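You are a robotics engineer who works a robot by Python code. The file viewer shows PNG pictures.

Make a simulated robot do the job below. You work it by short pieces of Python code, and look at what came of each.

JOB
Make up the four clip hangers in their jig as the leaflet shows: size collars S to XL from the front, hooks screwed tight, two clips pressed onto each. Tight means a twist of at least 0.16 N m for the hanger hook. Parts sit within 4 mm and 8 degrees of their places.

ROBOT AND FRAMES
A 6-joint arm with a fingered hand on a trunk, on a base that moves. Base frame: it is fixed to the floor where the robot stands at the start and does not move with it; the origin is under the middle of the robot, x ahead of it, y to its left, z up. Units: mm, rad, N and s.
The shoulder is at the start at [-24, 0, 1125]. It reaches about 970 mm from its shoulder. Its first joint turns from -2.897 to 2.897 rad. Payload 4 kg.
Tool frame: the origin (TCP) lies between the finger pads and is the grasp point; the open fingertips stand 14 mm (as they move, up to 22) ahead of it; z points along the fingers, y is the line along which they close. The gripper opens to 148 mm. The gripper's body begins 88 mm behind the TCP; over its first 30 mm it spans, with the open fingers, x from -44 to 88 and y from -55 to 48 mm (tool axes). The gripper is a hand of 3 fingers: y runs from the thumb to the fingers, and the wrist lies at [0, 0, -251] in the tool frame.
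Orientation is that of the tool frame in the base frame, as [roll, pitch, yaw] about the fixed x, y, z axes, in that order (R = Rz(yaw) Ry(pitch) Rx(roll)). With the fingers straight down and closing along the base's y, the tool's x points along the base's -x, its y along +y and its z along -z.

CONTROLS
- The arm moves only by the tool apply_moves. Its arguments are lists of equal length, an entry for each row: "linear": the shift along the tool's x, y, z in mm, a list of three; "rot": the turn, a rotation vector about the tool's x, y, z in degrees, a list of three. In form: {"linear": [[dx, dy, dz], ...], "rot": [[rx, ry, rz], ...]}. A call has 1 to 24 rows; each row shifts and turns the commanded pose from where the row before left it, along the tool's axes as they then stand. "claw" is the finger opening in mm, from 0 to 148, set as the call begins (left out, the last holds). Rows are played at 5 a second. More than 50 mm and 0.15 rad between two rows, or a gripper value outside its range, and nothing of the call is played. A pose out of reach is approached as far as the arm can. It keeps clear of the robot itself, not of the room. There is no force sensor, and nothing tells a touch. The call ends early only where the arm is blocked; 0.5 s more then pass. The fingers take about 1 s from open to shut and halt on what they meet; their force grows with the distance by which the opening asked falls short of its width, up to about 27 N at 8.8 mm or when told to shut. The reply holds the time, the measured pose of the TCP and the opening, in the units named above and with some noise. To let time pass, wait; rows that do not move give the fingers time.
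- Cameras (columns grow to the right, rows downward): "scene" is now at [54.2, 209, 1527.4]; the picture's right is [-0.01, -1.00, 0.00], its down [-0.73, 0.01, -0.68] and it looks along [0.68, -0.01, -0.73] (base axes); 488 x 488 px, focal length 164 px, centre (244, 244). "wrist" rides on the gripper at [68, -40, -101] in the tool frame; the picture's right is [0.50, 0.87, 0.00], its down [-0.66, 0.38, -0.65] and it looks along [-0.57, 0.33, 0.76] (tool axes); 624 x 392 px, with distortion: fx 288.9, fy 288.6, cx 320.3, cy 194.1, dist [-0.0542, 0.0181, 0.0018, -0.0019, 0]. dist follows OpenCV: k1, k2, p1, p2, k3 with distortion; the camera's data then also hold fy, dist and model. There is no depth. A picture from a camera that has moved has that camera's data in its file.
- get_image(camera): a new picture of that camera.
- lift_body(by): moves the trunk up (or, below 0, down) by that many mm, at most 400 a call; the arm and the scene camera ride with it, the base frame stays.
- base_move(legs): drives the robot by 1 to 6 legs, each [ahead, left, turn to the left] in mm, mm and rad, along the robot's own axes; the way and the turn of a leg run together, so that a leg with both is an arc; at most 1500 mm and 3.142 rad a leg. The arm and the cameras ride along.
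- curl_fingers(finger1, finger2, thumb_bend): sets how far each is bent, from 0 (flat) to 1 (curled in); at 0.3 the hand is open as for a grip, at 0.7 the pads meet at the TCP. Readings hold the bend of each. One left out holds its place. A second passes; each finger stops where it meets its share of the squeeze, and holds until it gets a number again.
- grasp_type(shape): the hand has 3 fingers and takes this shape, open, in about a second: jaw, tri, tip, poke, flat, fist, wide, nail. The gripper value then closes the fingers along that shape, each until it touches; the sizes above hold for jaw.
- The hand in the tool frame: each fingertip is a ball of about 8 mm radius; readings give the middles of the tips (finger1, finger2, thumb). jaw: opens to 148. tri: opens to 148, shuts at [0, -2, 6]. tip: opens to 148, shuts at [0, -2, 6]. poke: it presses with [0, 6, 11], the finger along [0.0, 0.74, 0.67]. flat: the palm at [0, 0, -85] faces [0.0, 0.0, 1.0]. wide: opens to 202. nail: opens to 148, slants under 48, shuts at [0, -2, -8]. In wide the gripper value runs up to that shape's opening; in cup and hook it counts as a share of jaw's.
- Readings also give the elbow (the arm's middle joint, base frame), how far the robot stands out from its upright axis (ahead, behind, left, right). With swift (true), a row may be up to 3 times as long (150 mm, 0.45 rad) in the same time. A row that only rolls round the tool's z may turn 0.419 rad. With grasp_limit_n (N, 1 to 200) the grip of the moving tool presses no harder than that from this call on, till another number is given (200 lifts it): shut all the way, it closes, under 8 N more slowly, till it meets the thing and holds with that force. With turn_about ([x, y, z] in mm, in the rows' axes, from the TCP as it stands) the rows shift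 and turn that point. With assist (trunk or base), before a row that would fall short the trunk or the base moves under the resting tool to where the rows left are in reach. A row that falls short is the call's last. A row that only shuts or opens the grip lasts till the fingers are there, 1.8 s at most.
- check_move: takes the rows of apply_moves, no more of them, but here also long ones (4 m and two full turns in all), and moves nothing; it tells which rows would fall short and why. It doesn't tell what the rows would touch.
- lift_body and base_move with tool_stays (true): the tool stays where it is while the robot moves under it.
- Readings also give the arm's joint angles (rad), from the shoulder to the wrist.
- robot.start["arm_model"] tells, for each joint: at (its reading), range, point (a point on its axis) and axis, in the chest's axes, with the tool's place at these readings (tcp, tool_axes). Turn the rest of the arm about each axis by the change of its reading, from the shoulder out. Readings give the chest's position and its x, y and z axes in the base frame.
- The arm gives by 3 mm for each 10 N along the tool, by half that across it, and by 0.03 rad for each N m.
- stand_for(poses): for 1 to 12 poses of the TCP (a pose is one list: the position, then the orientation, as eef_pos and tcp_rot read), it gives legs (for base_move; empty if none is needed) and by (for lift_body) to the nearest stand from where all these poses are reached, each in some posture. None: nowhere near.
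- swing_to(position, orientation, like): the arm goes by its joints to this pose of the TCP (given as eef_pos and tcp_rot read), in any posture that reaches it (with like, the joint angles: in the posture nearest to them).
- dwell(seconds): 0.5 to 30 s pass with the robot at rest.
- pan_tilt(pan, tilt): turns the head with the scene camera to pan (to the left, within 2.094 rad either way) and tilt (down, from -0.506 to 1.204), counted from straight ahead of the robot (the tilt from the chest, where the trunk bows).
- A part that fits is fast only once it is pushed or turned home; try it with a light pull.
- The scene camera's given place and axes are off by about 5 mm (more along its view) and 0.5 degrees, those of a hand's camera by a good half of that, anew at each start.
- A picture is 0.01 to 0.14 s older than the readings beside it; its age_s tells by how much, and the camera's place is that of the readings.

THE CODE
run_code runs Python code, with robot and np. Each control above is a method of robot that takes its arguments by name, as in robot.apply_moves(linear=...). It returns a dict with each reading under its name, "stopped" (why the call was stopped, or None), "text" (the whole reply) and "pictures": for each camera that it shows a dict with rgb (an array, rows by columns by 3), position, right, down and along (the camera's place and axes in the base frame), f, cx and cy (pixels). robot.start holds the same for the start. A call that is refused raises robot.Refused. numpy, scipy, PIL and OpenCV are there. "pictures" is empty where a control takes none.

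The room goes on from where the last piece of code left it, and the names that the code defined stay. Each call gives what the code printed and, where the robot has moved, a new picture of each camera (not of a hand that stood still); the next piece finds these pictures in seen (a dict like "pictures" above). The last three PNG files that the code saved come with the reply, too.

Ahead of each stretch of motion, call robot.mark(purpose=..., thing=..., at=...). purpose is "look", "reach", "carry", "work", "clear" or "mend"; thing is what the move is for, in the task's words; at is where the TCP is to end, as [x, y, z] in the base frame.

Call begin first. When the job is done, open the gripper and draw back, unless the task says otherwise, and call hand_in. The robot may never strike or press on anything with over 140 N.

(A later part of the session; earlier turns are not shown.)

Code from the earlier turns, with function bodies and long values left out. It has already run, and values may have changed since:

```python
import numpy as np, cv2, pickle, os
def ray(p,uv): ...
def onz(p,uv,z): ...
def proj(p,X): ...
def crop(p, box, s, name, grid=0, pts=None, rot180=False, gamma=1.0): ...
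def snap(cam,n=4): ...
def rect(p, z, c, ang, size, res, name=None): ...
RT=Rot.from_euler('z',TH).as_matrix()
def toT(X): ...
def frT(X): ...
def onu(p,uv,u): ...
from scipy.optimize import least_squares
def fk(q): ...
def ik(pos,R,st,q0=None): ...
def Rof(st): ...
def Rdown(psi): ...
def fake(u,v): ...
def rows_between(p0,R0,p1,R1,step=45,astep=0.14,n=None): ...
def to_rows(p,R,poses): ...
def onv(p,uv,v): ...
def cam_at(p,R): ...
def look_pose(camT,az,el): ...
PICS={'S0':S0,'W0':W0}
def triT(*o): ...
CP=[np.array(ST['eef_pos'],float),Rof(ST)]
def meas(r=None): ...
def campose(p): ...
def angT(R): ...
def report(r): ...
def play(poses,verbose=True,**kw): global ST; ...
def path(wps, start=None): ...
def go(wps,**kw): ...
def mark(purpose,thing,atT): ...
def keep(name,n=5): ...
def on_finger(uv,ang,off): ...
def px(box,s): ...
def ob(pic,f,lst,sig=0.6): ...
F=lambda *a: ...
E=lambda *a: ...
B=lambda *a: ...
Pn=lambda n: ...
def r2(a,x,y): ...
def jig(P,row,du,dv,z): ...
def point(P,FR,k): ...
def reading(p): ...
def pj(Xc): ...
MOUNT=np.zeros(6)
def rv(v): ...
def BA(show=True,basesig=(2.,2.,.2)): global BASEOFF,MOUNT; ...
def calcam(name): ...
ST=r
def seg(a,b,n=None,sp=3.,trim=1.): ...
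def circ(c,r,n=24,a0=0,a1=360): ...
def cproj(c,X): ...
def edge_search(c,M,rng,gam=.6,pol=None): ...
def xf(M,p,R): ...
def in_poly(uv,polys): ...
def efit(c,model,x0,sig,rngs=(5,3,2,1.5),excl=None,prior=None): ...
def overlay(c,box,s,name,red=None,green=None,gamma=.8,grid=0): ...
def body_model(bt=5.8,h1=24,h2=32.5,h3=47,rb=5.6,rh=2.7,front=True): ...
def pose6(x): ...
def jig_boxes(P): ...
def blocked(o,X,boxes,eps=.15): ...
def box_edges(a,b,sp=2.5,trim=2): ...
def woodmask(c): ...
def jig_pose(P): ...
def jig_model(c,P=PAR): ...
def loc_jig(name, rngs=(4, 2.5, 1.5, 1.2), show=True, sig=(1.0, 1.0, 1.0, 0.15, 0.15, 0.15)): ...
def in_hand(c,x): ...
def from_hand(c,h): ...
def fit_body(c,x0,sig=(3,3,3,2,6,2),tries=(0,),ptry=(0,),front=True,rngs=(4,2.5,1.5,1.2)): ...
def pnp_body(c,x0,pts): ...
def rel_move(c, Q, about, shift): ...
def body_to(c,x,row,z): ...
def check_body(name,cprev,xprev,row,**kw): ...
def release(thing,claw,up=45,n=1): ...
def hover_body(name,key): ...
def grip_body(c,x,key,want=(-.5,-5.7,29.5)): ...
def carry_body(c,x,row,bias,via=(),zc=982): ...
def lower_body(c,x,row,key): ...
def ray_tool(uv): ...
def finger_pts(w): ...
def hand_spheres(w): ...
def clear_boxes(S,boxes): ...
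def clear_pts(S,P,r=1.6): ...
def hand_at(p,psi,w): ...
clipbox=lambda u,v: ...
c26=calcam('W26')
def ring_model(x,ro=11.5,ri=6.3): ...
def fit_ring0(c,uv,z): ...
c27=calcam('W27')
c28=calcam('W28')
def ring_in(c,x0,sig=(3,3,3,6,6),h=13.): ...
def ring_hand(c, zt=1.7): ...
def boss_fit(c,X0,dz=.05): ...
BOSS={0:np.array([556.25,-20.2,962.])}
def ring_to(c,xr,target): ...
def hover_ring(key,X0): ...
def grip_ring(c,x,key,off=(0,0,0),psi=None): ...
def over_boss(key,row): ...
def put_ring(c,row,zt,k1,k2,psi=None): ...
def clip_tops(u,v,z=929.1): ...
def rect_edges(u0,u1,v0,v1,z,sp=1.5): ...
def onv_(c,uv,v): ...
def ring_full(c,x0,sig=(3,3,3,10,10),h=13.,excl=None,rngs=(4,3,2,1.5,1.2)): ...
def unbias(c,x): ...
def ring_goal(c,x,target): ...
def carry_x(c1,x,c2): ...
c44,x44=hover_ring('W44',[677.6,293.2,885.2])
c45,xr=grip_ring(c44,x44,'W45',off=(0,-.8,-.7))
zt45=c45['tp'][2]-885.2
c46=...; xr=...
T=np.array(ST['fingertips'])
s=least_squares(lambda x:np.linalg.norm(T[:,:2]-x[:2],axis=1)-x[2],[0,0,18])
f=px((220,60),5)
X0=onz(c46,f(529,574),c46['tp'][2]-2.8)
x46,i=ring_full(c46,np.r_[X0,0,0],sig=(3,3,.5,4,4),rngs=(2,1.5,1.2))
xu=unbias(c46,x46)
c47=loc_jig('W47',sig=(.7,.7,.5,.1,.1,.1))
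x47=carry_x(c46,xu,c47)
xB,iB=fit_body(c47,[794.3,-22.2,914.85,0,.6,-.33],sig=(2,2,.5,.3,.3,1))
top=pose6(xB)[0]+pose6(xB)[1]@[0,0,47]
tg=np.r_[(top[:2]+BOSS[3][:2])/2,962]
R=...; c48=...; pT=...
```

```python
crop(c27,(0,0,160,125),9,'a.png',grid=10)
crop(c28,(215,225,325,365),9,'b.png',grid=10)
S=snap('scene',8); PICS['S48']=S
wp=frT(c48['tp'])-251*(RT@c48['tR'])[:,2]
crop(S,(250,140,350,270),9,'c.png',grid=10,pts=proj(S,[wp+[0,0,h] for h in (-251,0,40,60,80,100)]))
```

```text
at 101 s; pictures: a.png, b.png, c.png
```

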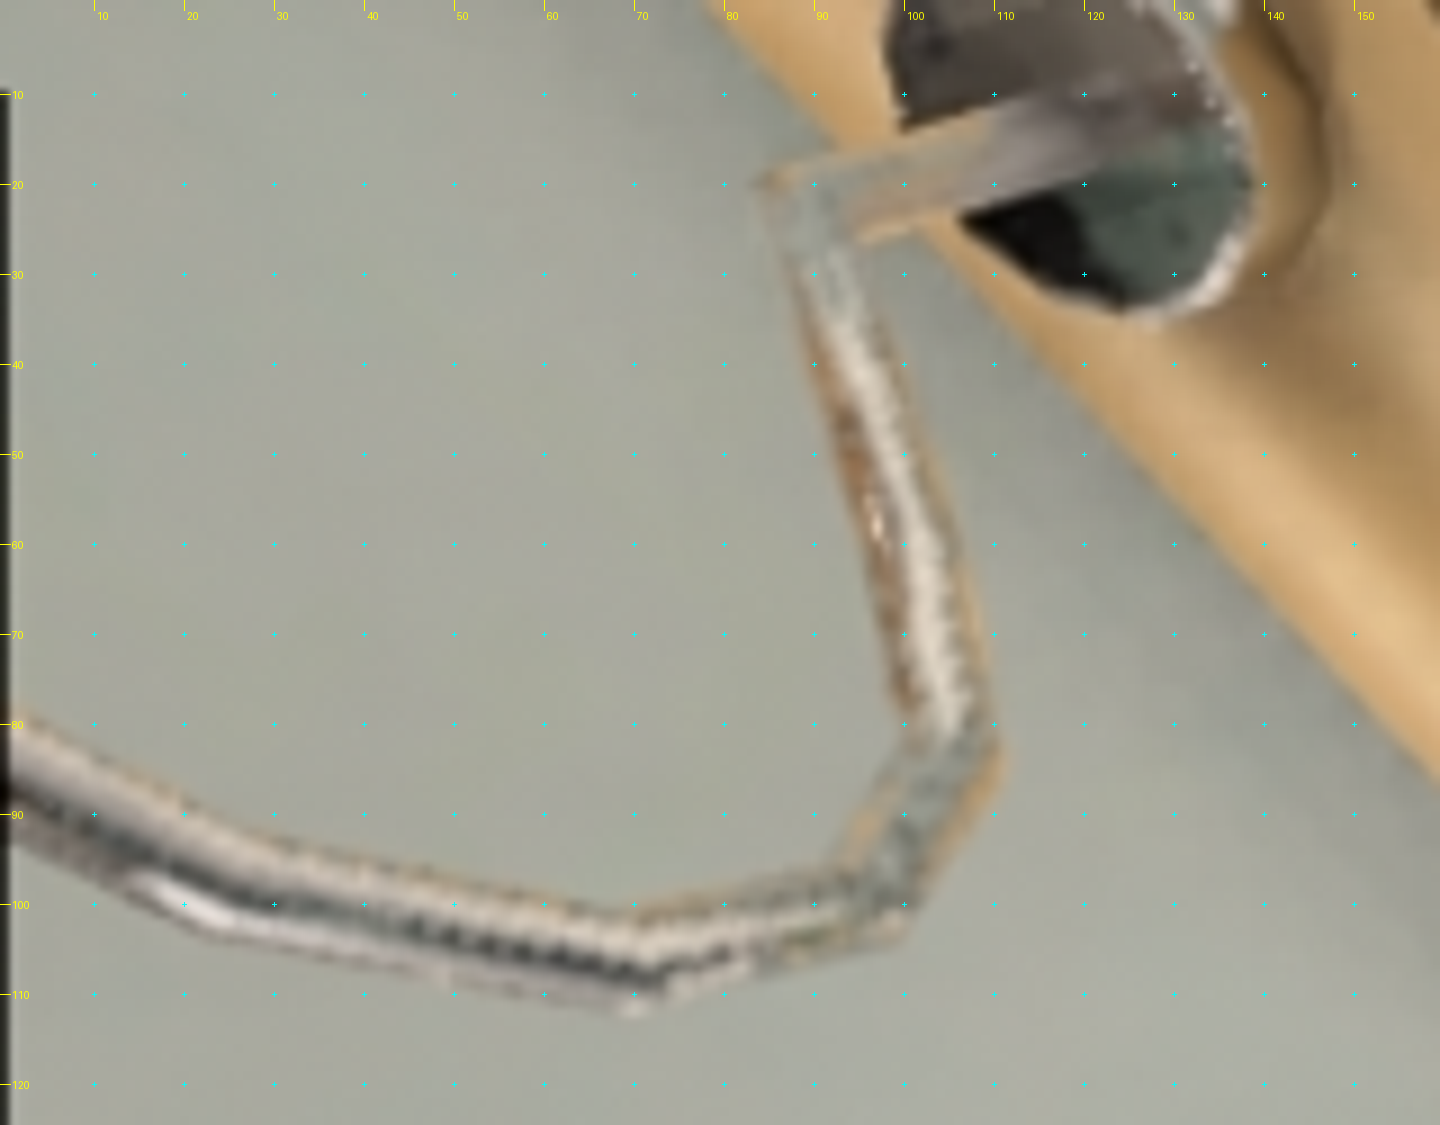

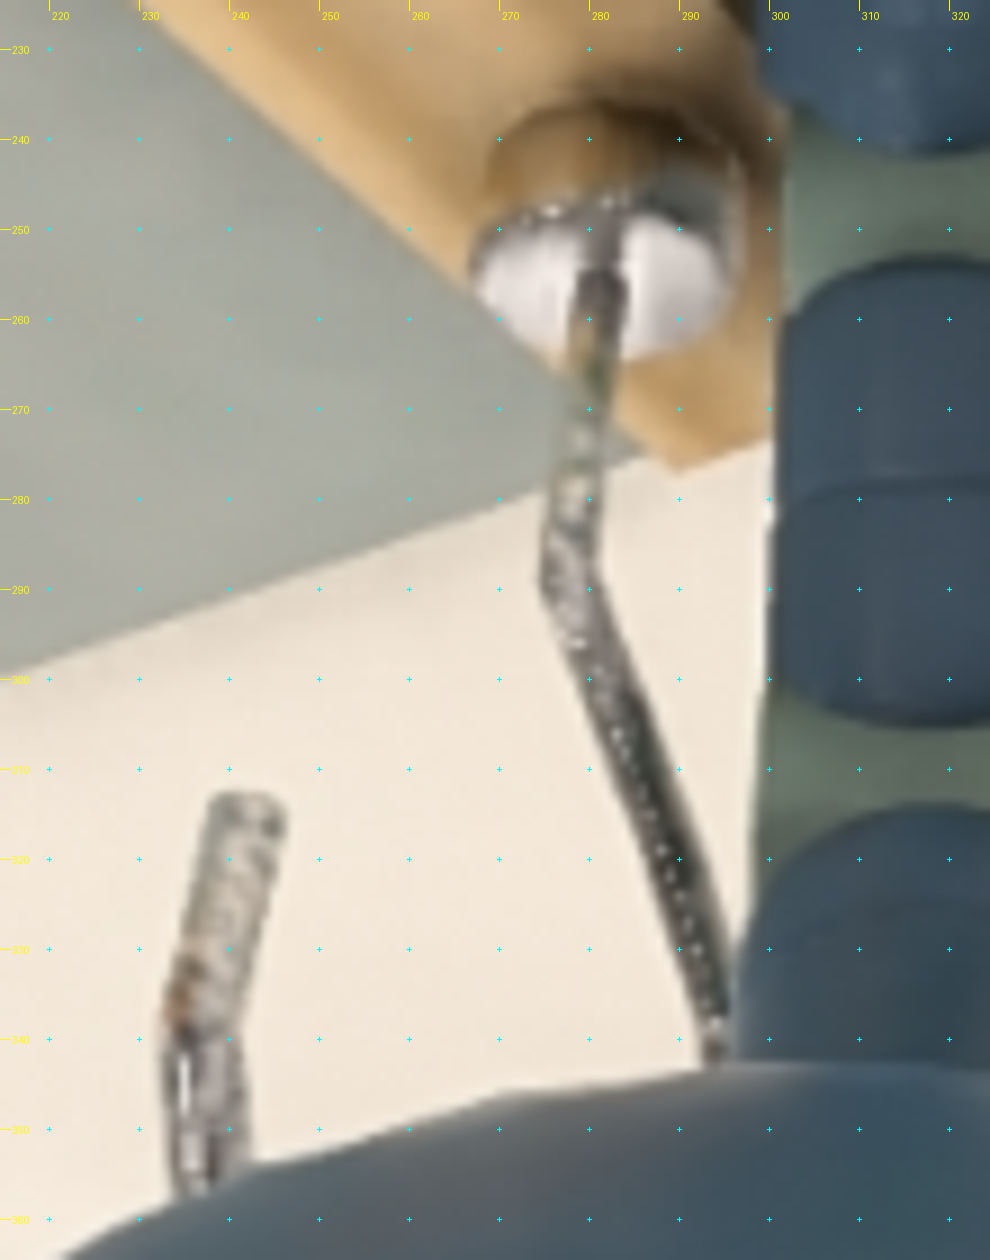

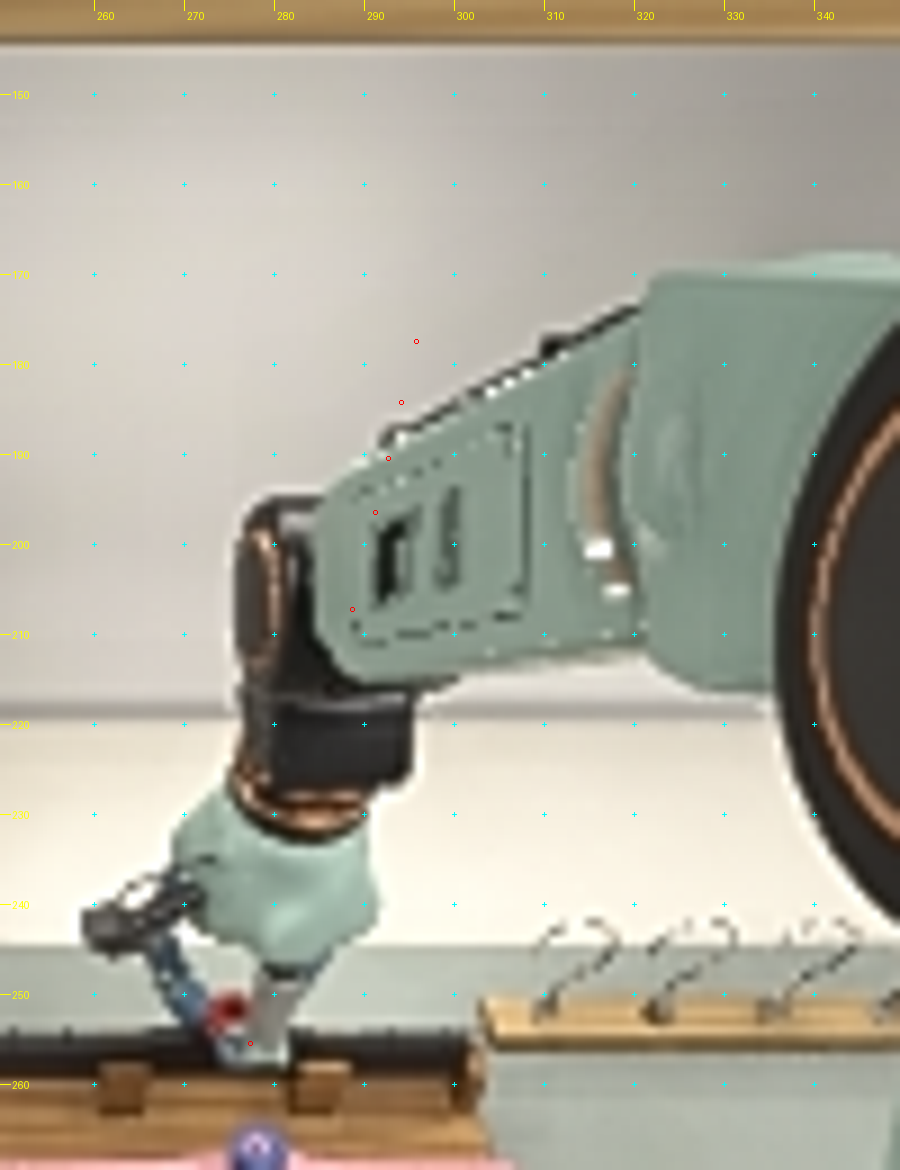

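```python
def onu_(c,uv,u):
    o,d=ray(c,uv); return o+d*(u-o[0])/d[0]
f=px((0,0),9)
print('hook1',[onu_(c27,f(*xy),853.6) for xy in [(1065,132),(808,208),(950,760),(868,905),(638,962),(235,885)]])
f=px((215,225),9)
print('hook3',[onu_(c28,f(*xy),852.8) for xy in [(600,285),(570,585),(722,1030),(250,815),(200,1030)]])
for c,uv,z in [(c28,f(600,285),893.4),(c27,px((0,0),9)(1065,132),893.4),(c26,(245.5,92.5),893.4)]:
    X=onz(c,uv,z); x,i=efit(c,lambda x:circ(x[:3],x[3],32),np.r_[X,8.5],[2,2,.05,1],rngs=(3,2,1.5)); print('nut',x,i['med'])
print(onz(c28,f(615,103),886)-onz(c28,f(600,285),893.4))
crop(c26,(180,70,320,240),8,'a.png',grid=10)
crop(c27,(230,170,320,320),9,'b.png',grid=10)
crop(c46,(205,235,315,370),10,'c.png',grid=10)
```

```text
hook1 [array([ 853.6, -279.7,  894.6]), array([ 853.6, -279.6,  913.9]), array([ 853.6, -298.2,  933. ]), array([ 853.6, -300.7,  942.2]), array([ 853.6, -298.4,  951.7]), array([ 853.6, -291.5,  959.6])]
hook3 [array([ 852.8, -407.6,  893.4]), array([ 852.8, -408.2,  913.8]), array([ 852.8, -425.5,  932.1]), array([ 852.8, -387.6,  936.1]), array([ 852.8, -387.3,  945.9])]
nut [ 853.  -408.   893.4    7.5] 0.17
nut [ 853.9 -279.5  893.4    8.2] 0.18
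nut [ 854.1 -344.2  893.4    8.3] 0.26
[ 5.1  6.8 -7.4]
at 101 s; pictures: a.png, b.png, c.png
```

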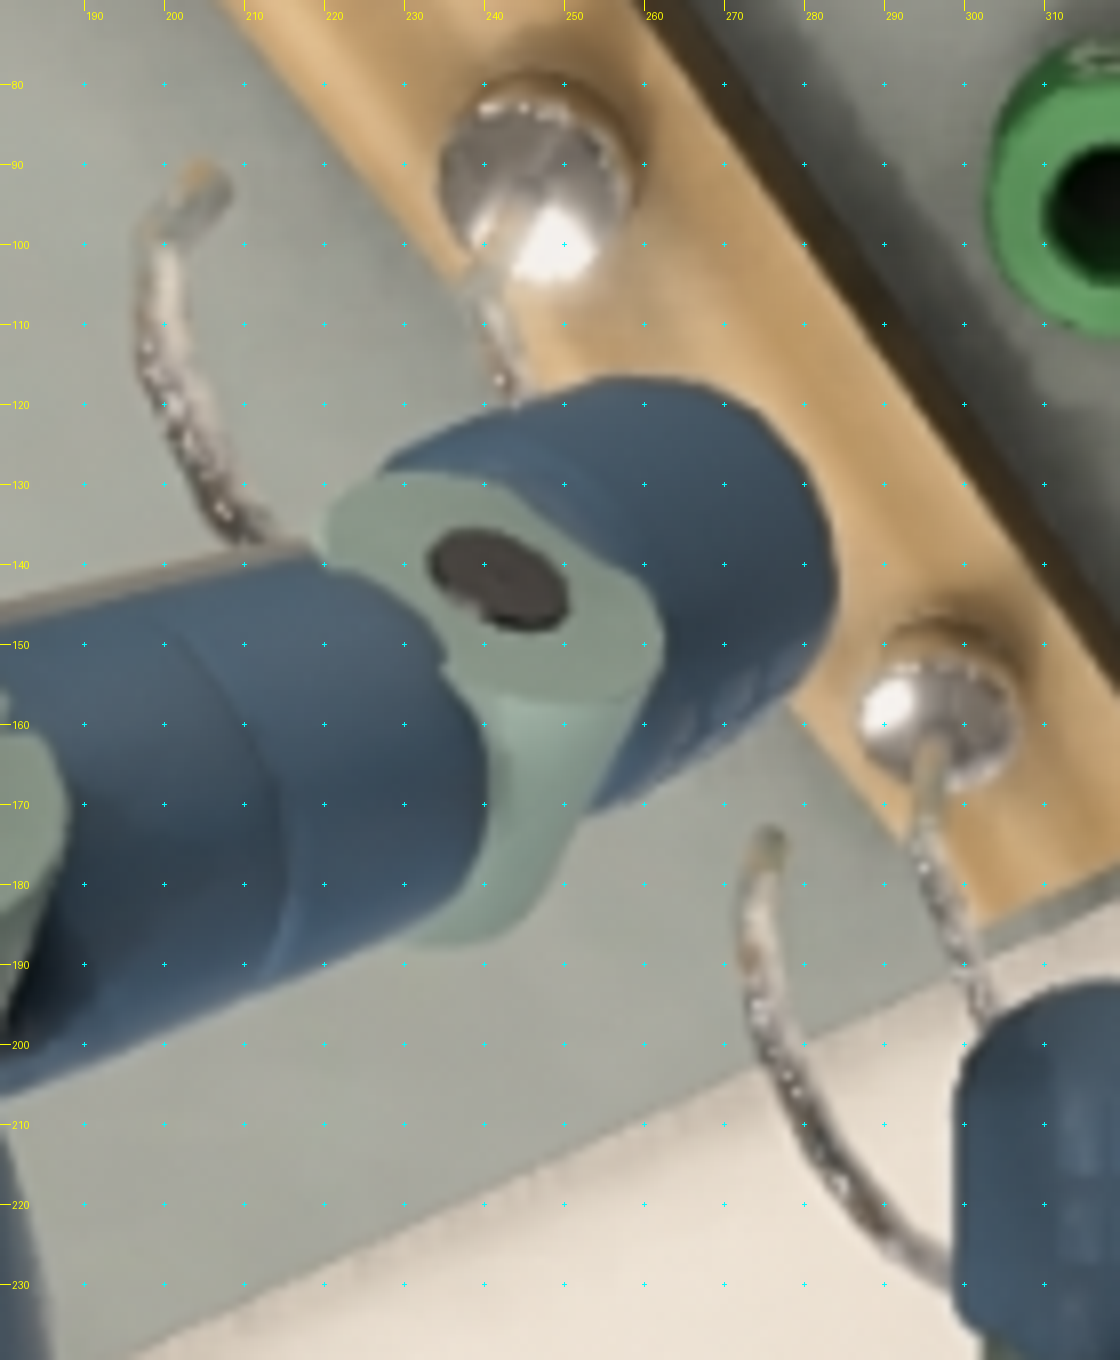

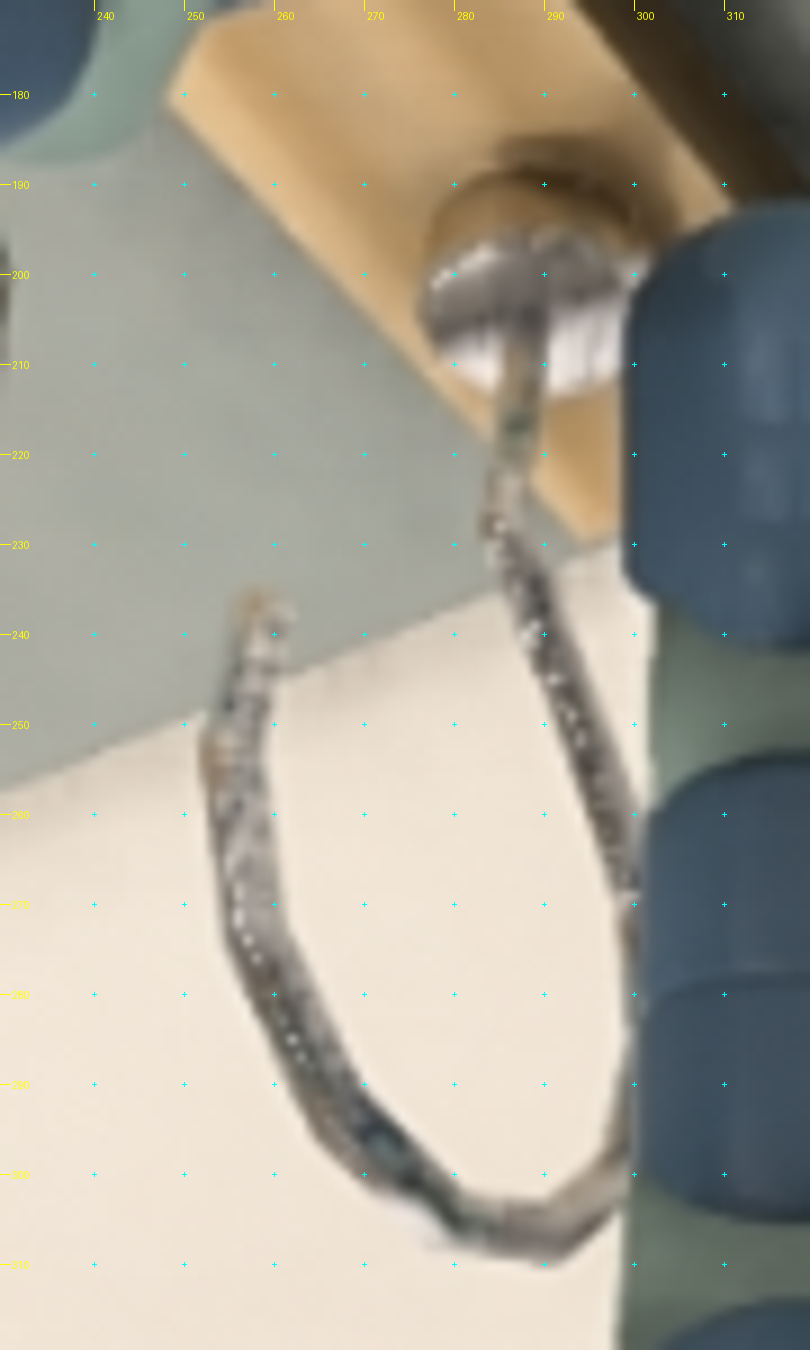

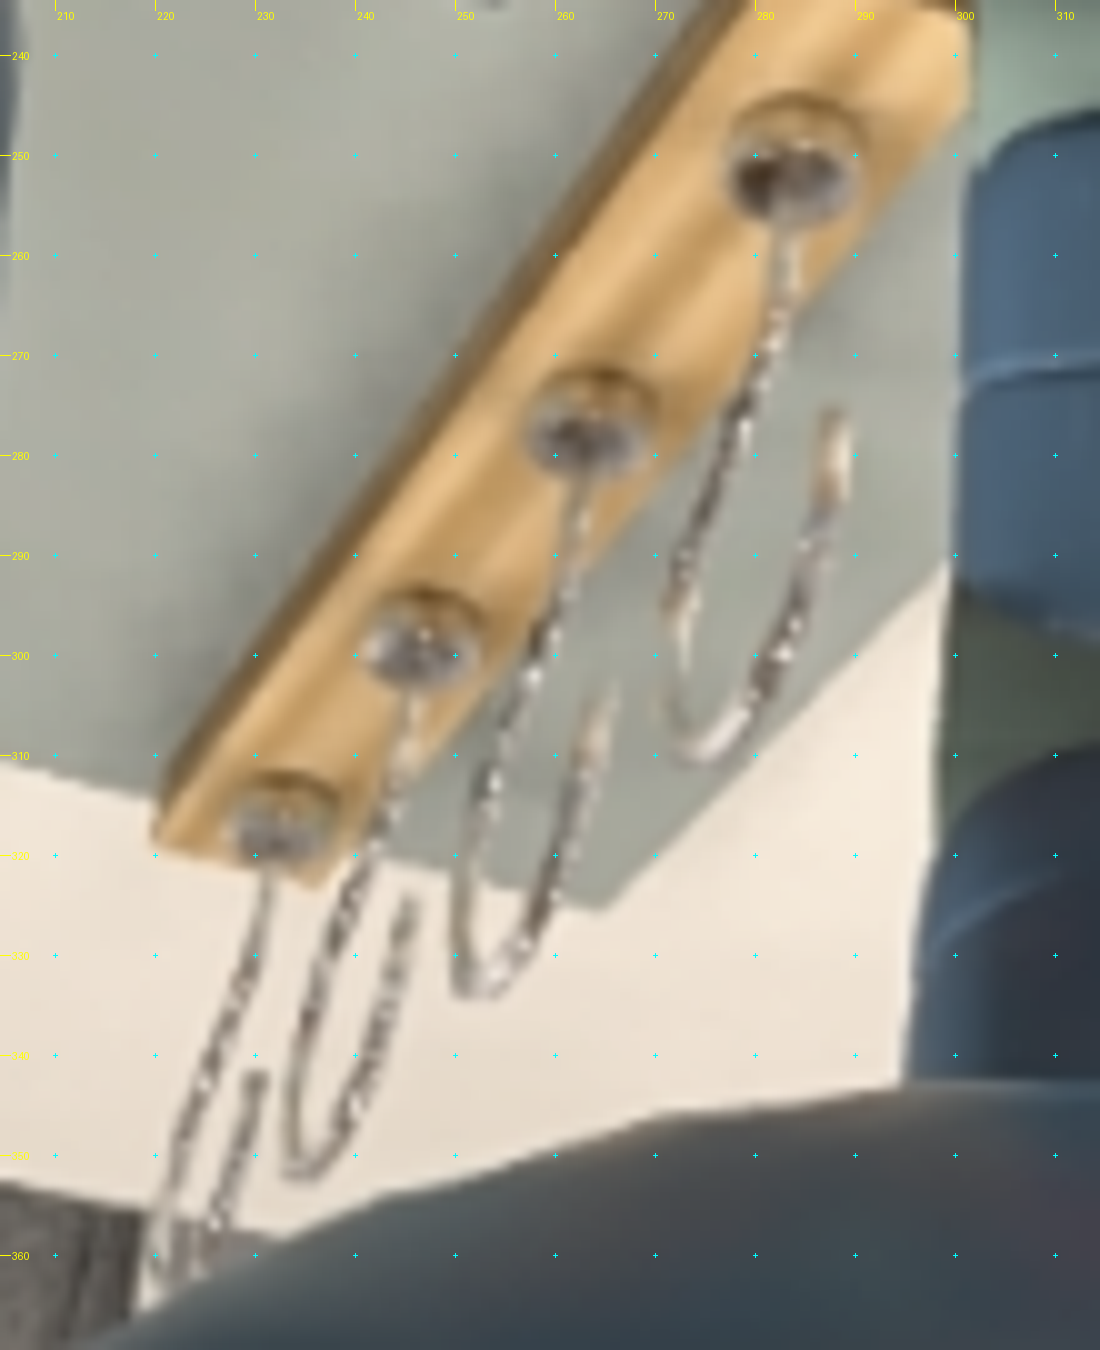

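```python
p=toT(CP[0])+[0,-.4,-.7]
mark('clear','red size collar XL',p+[0,0,30])
go([(p,None,10,2)],claw=44,verbose=False)
mark('reach','first hanger hook',[853.5,-215.6,907])
r=go([(p+[0,0,28],None,15),([808,-55,1002],24,45),([863,-215,992],120,45)])
ang=np.radians(np.linspace(-28,198,10))
HK=np.vstack([[0,0,7.5],[0,0,28],np.c_[np.zeros(10),-21*np.cos(ang),56.5+21*np.sin(ang)]])
def hook_pts(p,R,sp=2.): return np.vstack([seg(a,b,sp=sp,trim=0)[:,:3] for a,b in zip(HK[:-1],HK[1:])])@R.T+p
HOOKS=[np.array([853.9-.3*k,-215.5-64.1*k,886]) for k in range(4)]
keep('W49'); c49=calcam('W49'); print(c49['tp'])
overlay(c49,(0,0,624,392),2.6,'a.png',cproj(c49,np.vstack([np.vstack([hook_pts(h,np.eye(3)),circ(h+[0,0,7.5],8)[:,:3]]) for h in HOOKS[:2]])),grid=20)
```

```text
t=106.4 cmd [ 863. -215.  992.] [120.0, 0.0, 0.0] | eef [ 859.  -216.1  994.5] [119.56, -0.18, 0.2]
   w 45.1 tips [[25.7, 15.7, 5.9], [-26.3, 15.0, 6.0], [-0.1, -30.2, 6.0]] q [0.225, 0.665, 0.0, 1.227, 0.037, 1.124, -2.325] stopped None
[ 859.8 -216.1  993.5]
at 106 s; pictures: scene, wrist, a.png
```

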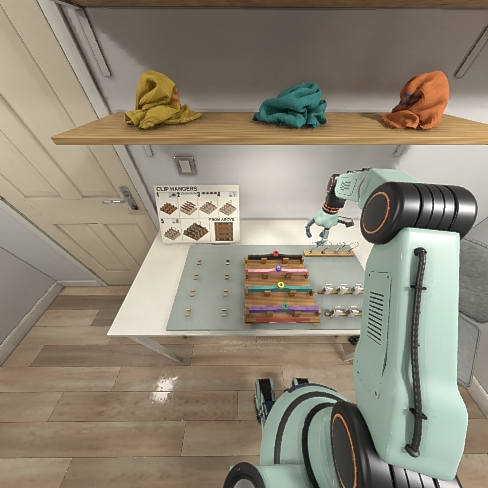

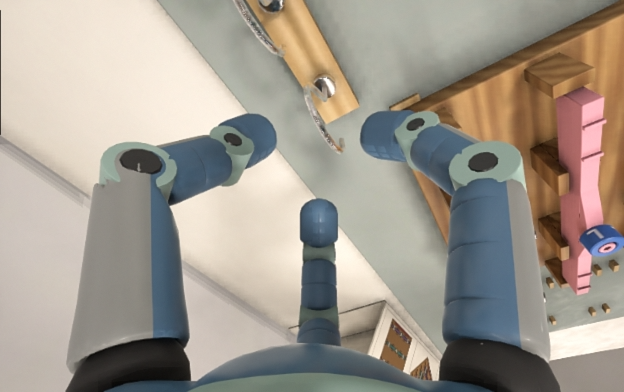

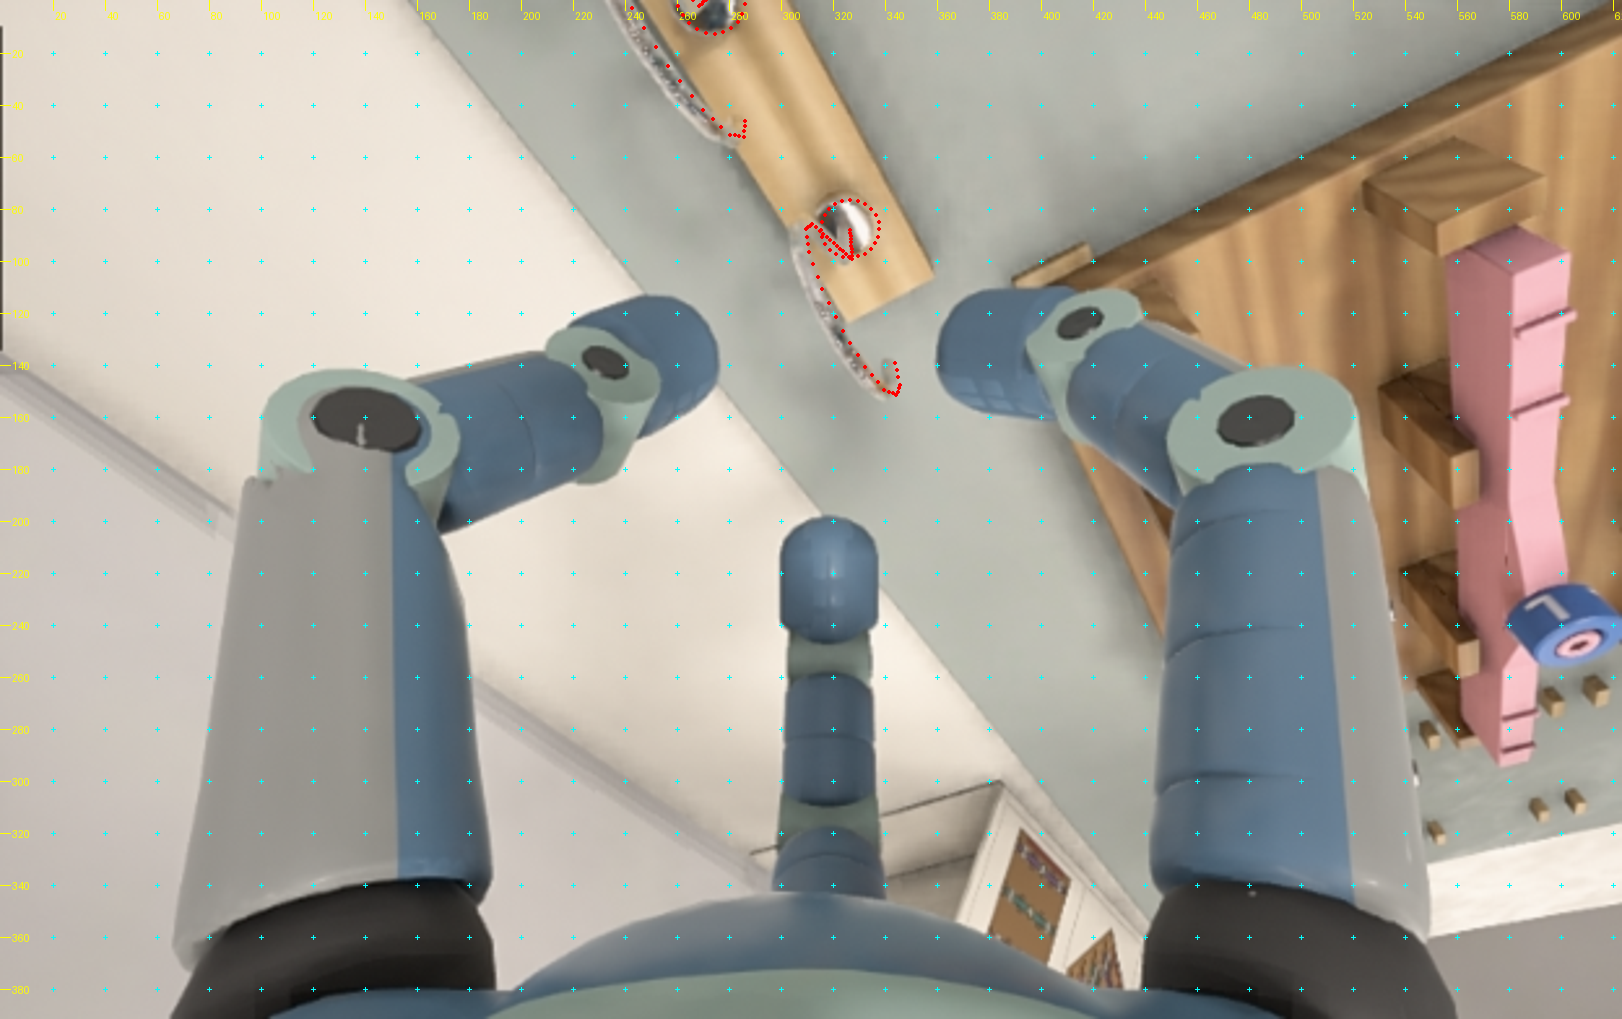

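```python
MOUNT[:2]+=0.9*np.array([.5,.866])
def nut_fit(c,X0,r=8.,rngs=(4,3,2,1.5)):
    x,i=efit(c,lambda x:circ(x,r,36),X0,[2,2,.05],rngs=rngs); return x,i
c49=calcam('W49'); c26=calcam('W26'); c27=calcam('W27')
x,i=nut_fit(c49,onz(c49,(324,88),893.4)); print(x,i['med'],i['n'])
print(onz(c49,(271,9),893.4), onz(c27,px((0,0),9)(1065,132),893.4))
h=x-[0,0,7.4]
p=toT(CP[0])+np.r_[h[:2],907.3]-c49['tp']
print([round(clear_pts(hand_at(np.r_[h[0]+du,h[1],z],120,44),np.vstack([hook_pts(q,np.eye(3)) for q in [h]+HOOKS[1:2]])),1) for du,z in [(6,975),(6,960),(6,945),(6,930),(3,918),(0,907)]])
go([(p+[6,0,60],120.4,26),(p+[6,0,22],None,20),(p+[2,0,9],None,14),(p,None,10)])
keep('W50'); c50=calcam('W50'); print(c50['tp'])
x,i=nut_fit(c50,h+[0,0,7.4]); print(x,i['med'],i['n'],c50['tR'].T@(x-c50['tp']))
overlay(c50,(200,80,440,350),5,'a.png',np.vstack([i['uv'],cproj(c50,hook_pts(x-[0,0,7.5],np.eye(3)))]),i['q'],grid=10)
```

```text
[ 855.9 -215.4  893.4] 0.42 26
[ 857.4 -274.8  893.4] [ 853.7 -279.9  893.4]
[np.float64(14.1), np.float64(11.7), np.float64(11.1), np.float64(13.3), np.float64(16.2), np.float64(15.1)]
t=107.9 cmd [ 859.1 -214.3  905.8] [120.4, 0.0, 0.0] | eef [ 856.3 -216.6  906.4] [120.02, -0.16, 0.28]
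   w 45.1 tips [[25.7, 15.7, 5.9], [-26.3, 15.0, 6.0], [-0.1, -30.2, 6.0]] q [0.22, 0.764, 0.0, 1.306, 0.038, 0.946, -2.335] stopped None
[ 855.9 -215.2  906.6]
[ 855.3 -216.3  893.4] 0.39 24 [ 1.1 -0.7 13.2]
at 108 s; pictures: scene, wrist, a.png
```

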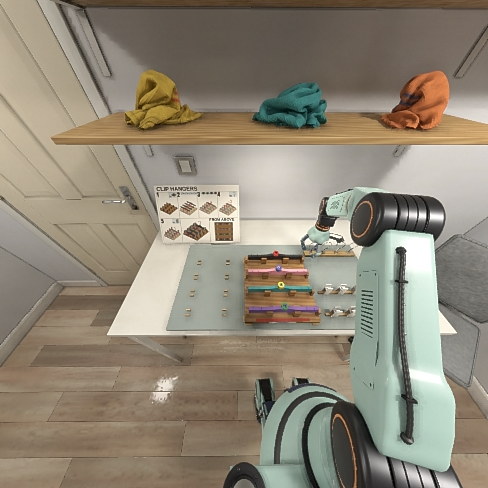

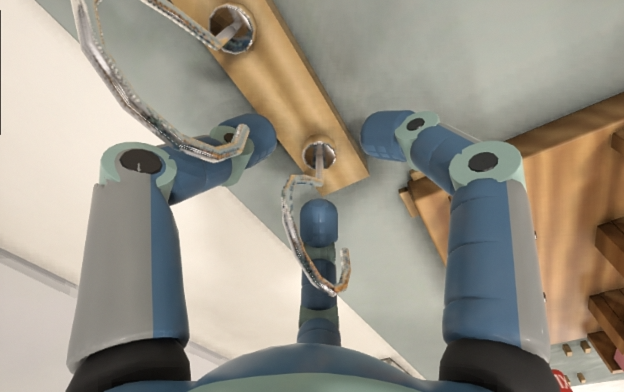

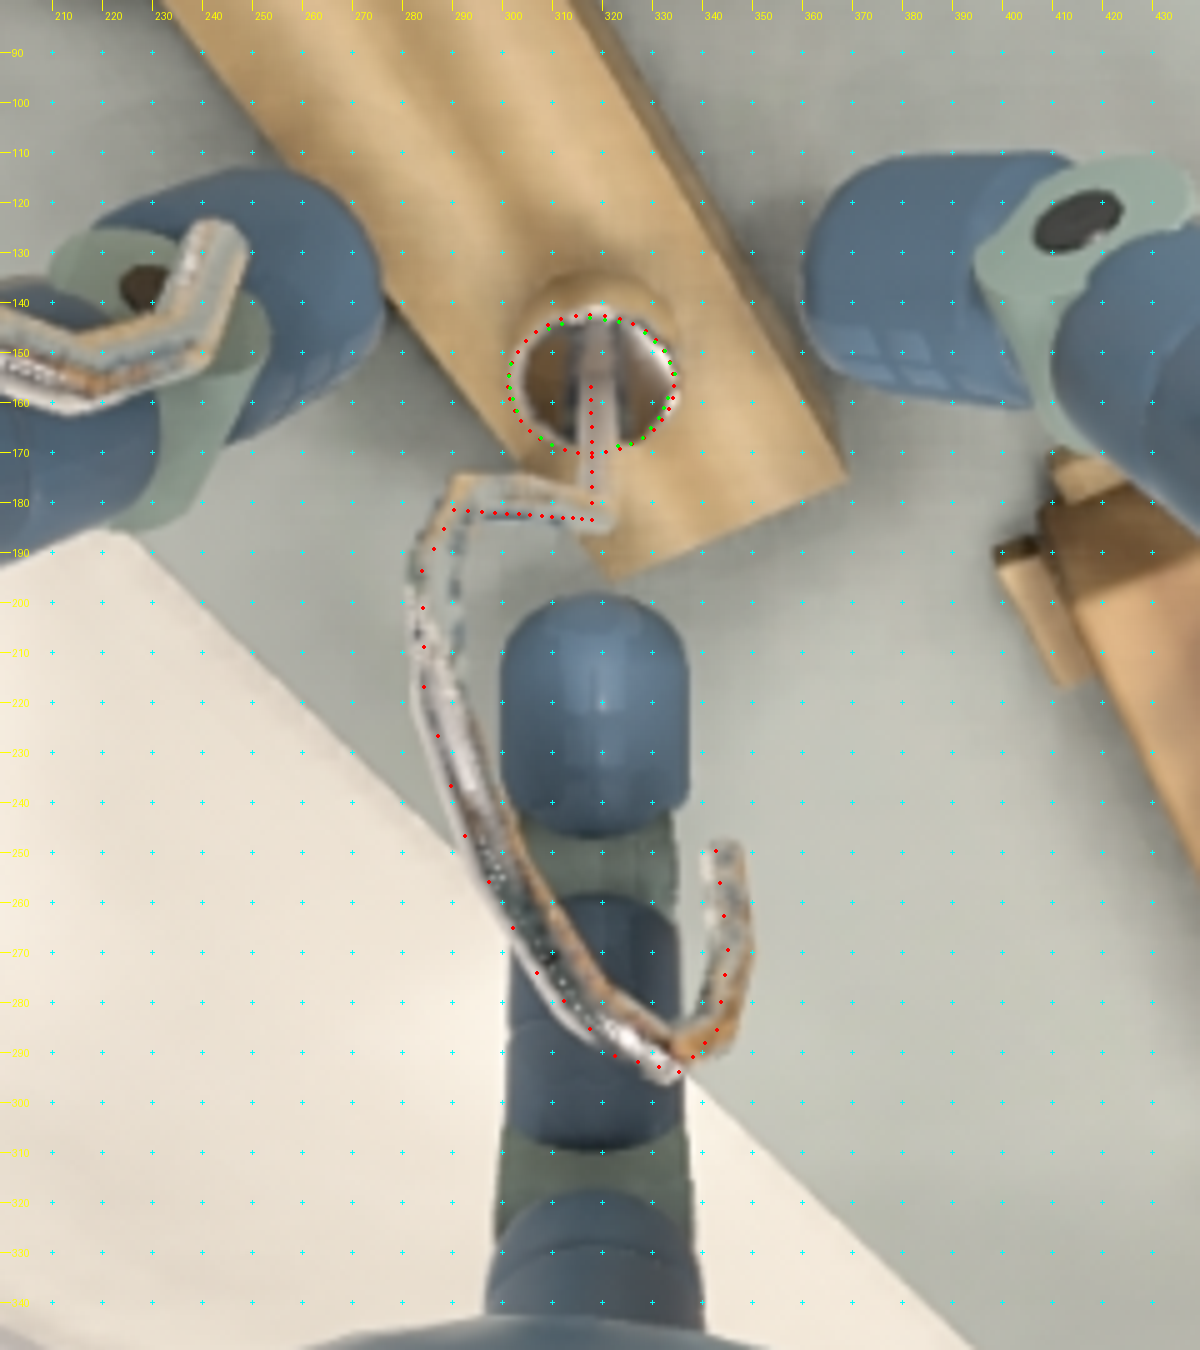

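```python
def hk_poly(R=21.,zc=56.5,zk=28.,a0=-28,a1=198):
    ang=np.radians(np.linspace(a0,a1,10)); return np.vstack([[0,0,7.5],[0,0,zk],np.c_[np.zeros(10),-R*np.cos(ang),zc+R*np.sin(ang)]])
def hook_edges(c,p,R,H=None,rw=1.75,stem=True,nut=True,zmin=0):
    H=HK if H is None else H; L=[]
    for k,(a,b) in enumerate(zip(H[:-1],H[1:])):
        if k==0 and not stem: continue
        L.append(seg(a,b,n=(8 if k<2 else 5),trim=1.))
    M=np.vstack(L); M=xf(M[M[:,2]>=zmin],p,R); v=M[:,:3]-c['position']; n=np.cross(M[:,3:],v); n/=np.linalg.norm(n,axis=1)[:,None]
    out=[np.c_[M[:,:3]+s*rw*n,M[:,3:]] for s in (-1,1)]
    out.append(xf(seg(H[-1]+(H[-1]-H[-2])/np.linalg.norm(H[-1]-H[-2])*.3+[-1,0,0],H[-1]+(H[-1]-H[-2])/np.linalg.norm(H[-1]-H[-2])*.3+[1,0,0],n=2,trim=.2),p,R)) if False else None
    if nut: out.append(xf(circ([0,0,7.5],8.2,36),p,R))
    return np.vstack(out)
x0=np.r_[854.8,-216.6,886,0,0,0,21,56.5,28,-28,198,1.75]
x,i=efit(c50,lambda x:hook_edges(c50,*pose6(x),hk_poly(*x[6:11]),x[11]),x0,[1,1,.05,.5,.5,3,.5,1,1,3,3,.2],rngs=(3,2,1.5,1.2))
print(np.round(x,2).tolist(),i['sd'],i['med'],i['n'],c50['tR'].T@(x[:3]-c50['tp']))
overlay(c50,(260,120,380,310),7,'a.png',i['uv'],i['q'])
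x50=x
```

```text
[859.16, -208.11, 871.51, -0.91, 0.78, 0.42, 24.06, 61.01, 28.02, -27.91, 197.19, 1.54] [0.38, 0.62, 1.07, 0.53, 0.26, 0.17, 0.24, 0.78, 0.43, 1.03, 2.04, 0.03] 0.21 102 [-6.4  4.3 35.1]
at 108 s; pictures: a.png
```

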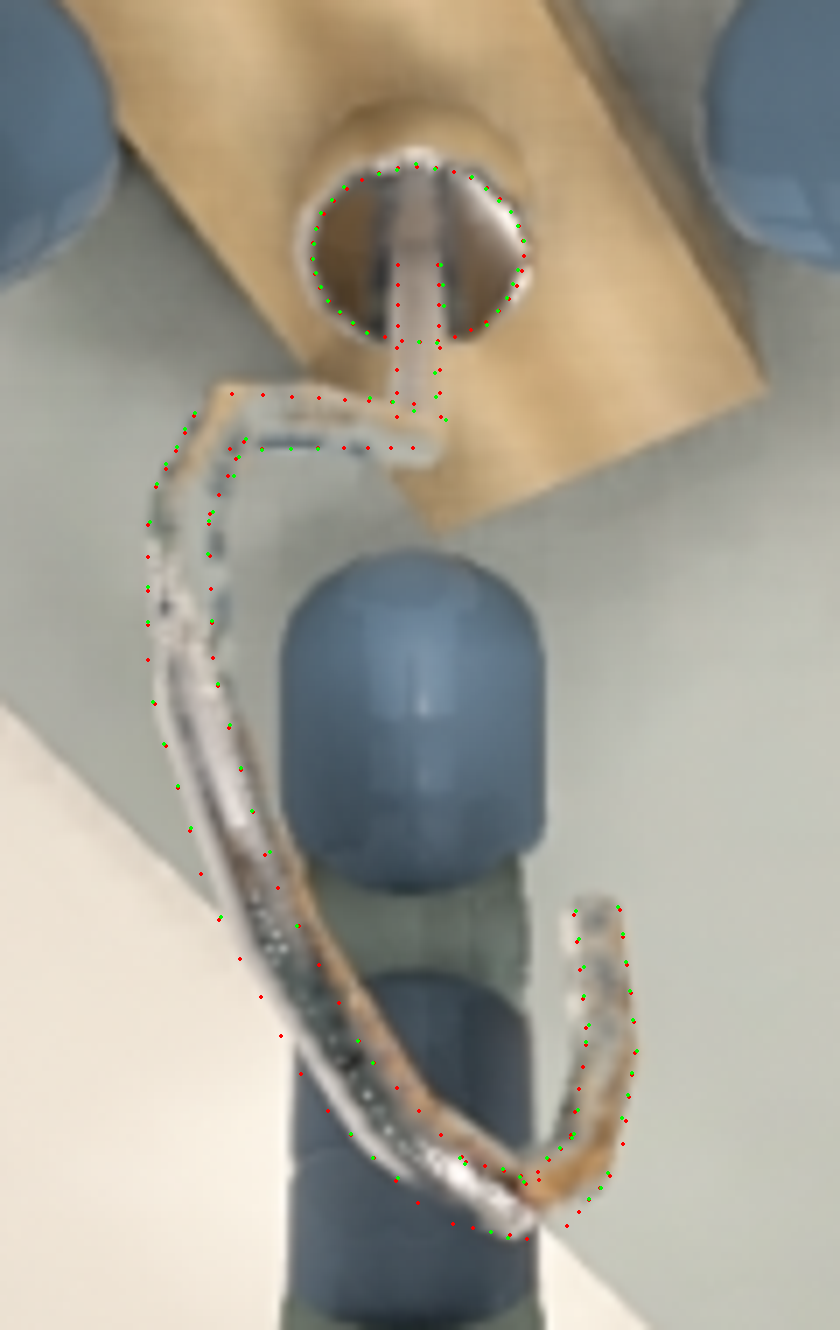

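```python
def efit(c,model,x0,sig,rngs=(5,3,2,1.5),excl=None,prior=None):
    x=np.array(x0,float); sig=np.array(sig,float); pr=x.copy() if prior is None else np.array(prior,float)
    for rng in rngs:
        M=model(x); q,nrm,ok,g=edge_search(c,M,rng); ok&=~in_poly(q,excl); fs=max(1.,rng/1.5)
        res=lambda x:(((cproj(c,model(x)[:,:3])-q)*nrm).sum(1)/.4)[ok]
        rob=lambda e:np.sign(e)*fs*np.sqrt(np.log1p((e/fs)**2))
        s=least_squares(lambda x:np.r_[rob(res(x)),(x-pr)/sig],x); x=s.x
    e=res(x)*.4
    sd=np.sqrt(np.diag(np.linalg.pinv(s.jac.T@s.jac)))
    return x,dict(sd=np.round(sd,2).tolist(),n=int(ok.sum()),med=round(float(np.median(np.abs(e))),2),q=q[ok],uv=cproj(c,model(x)[:,:3]))
def poly_dist(P,uv):
    A=P[:-1];D=P[1:]-A; t=np.clip(((uv-A)*D).sum(1)/(D*D).sum(1),0,1); E=uv-(A+t[:,None]*D); k=np.argmin((E*E).sum(1))
    return np.sign(D[k,0]*E[k,1]-D[k,1]*E[k,0])*np.linalg.norm(E[k])
def hook_manual(c,x0,sig,verts,line,H=None,extra=None,shape=False):
    x0=np.array(x0,float)
    def f(x):
        p,R=pose6(x); Hh=hk_poly(*x[6:11]) if shape else HK; P=cproj(c,Hh@R.T+p)
        e=[(P[k]-uv)/.8 for k,uv in verts]+[[poly_dist(P,np.array(uv))/.6] for uv in line]
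        return np.r_[np.concatenate(e) if e else [],(x-x0)/sig,extra(x) if extra else []]
    s=least_squares(f,x0); sd=np.sqrt(np.diag(np.linalg.pinv(s.jac.T@s.jac)))
    print('hook',np.round(s.x,2).tolist(),np.round(sd,2).tolist(),'rms',round(float(np.sqrt(np.mean(s.fun**2))),2)); return s.x
f=px((260,120),7)
x50=hook_manual(c50,np.r_[854.8,-216.6,886,0,0,0,21,56.5,28,-28,198],[1,1,.05,.5,.5,3,.3,1,1,3,3],
  [(0,f(415,252)),(1,f(415,437)),(2,f(232,420)),(11,f(595,915))],[f(*q) for q in [(320,415),(185,520),(183,620),(196,720),(228,840),(262,930),(322,1040),(400,1140),(470,1185),(520,1210),(590,1165),(607,1060)]],shape=True)
print(c50['tR'].T@(x50[:3]-c50['tp']))
overlay(c50,(260,120,380,310),6,'a.png',cproj(c50,np.vstack([seg(a,b,sp=1,trim=0)[:,:3] for a,b in zip(hk_poly(*x50[6:])[:-1],hk_poly(*x50[6:])[1:])])@pose6(x50)[1].T+x50[:3]))
```

```text
hook [854.28, -216.79, 886.0, 0.06, 0.15, 0.01, 21.0, 56.43, 27.44, -30.88, 195.76] [0.29, 0.35, 0.05, 0.41, 0.27, 0.34, 0.17, 0.42, 0.57, 1.61, 1.06] rms 0.67
[ 2.2 -0.7 20.6]
at 108 s; pictures: a.png
```

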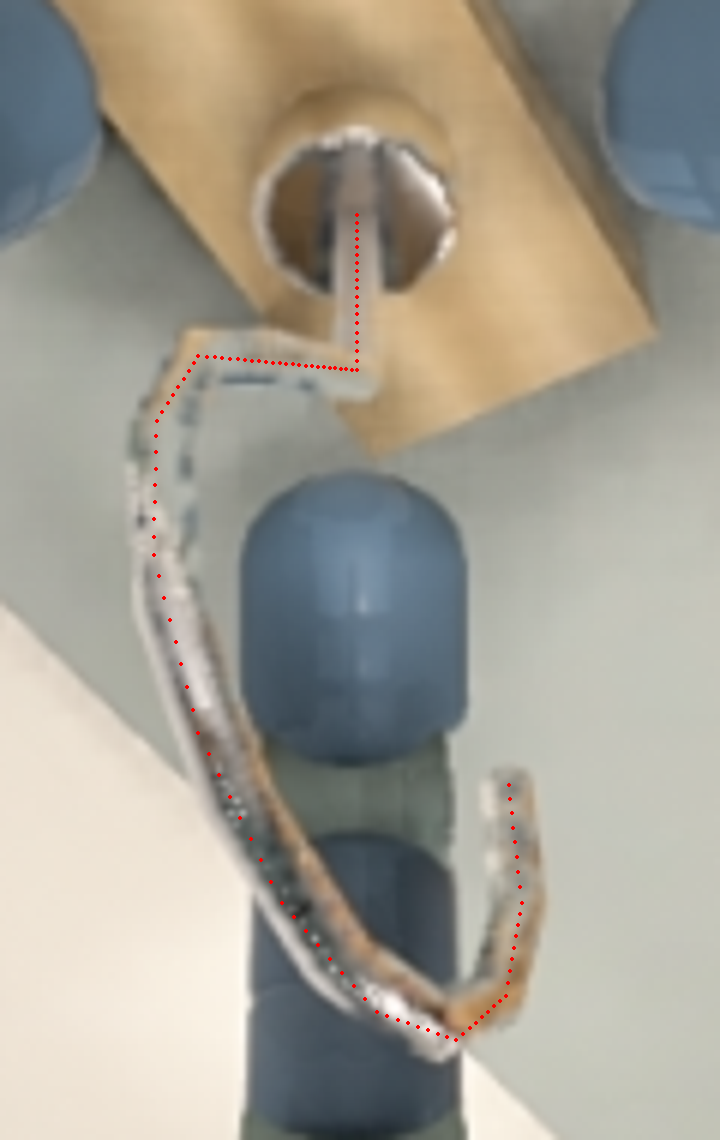

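```python
HK=hk_poly(21,56.4,27.5,-30.5,196)
p=toT(CP[0])+[-1.3,-1.3,1.7]
go([(p,None,10,3)],claw=14)
keep('W51'); c51=calcam('W51'); print(c51['tp'])
overlay(c51,(250,110,390,320),6,'a.png',cproj(c51,hook_pts(*pose6(x50),sp=1.5)),grid=10)
```

```text
t=110.0 cmd [ 857.8 -215.6  907.5] [120.4, 0.0, 0.0] | eef [ 854.6 -215.8  909.2] [120.02, -0.1, 0.18]
   w 13.3 tips [[13.3, 6.9, 6.3], [-13.3, 8.4, 6.4], [0.4, -15.4, 5.7]] q [0.223, 0.759, 0.0, 1.309, 0.038, 0.948, -2.337] stopped None
[ 854.8 -216.4  908.2]
at 110 s; pictures: scene, wrist, a.png
```

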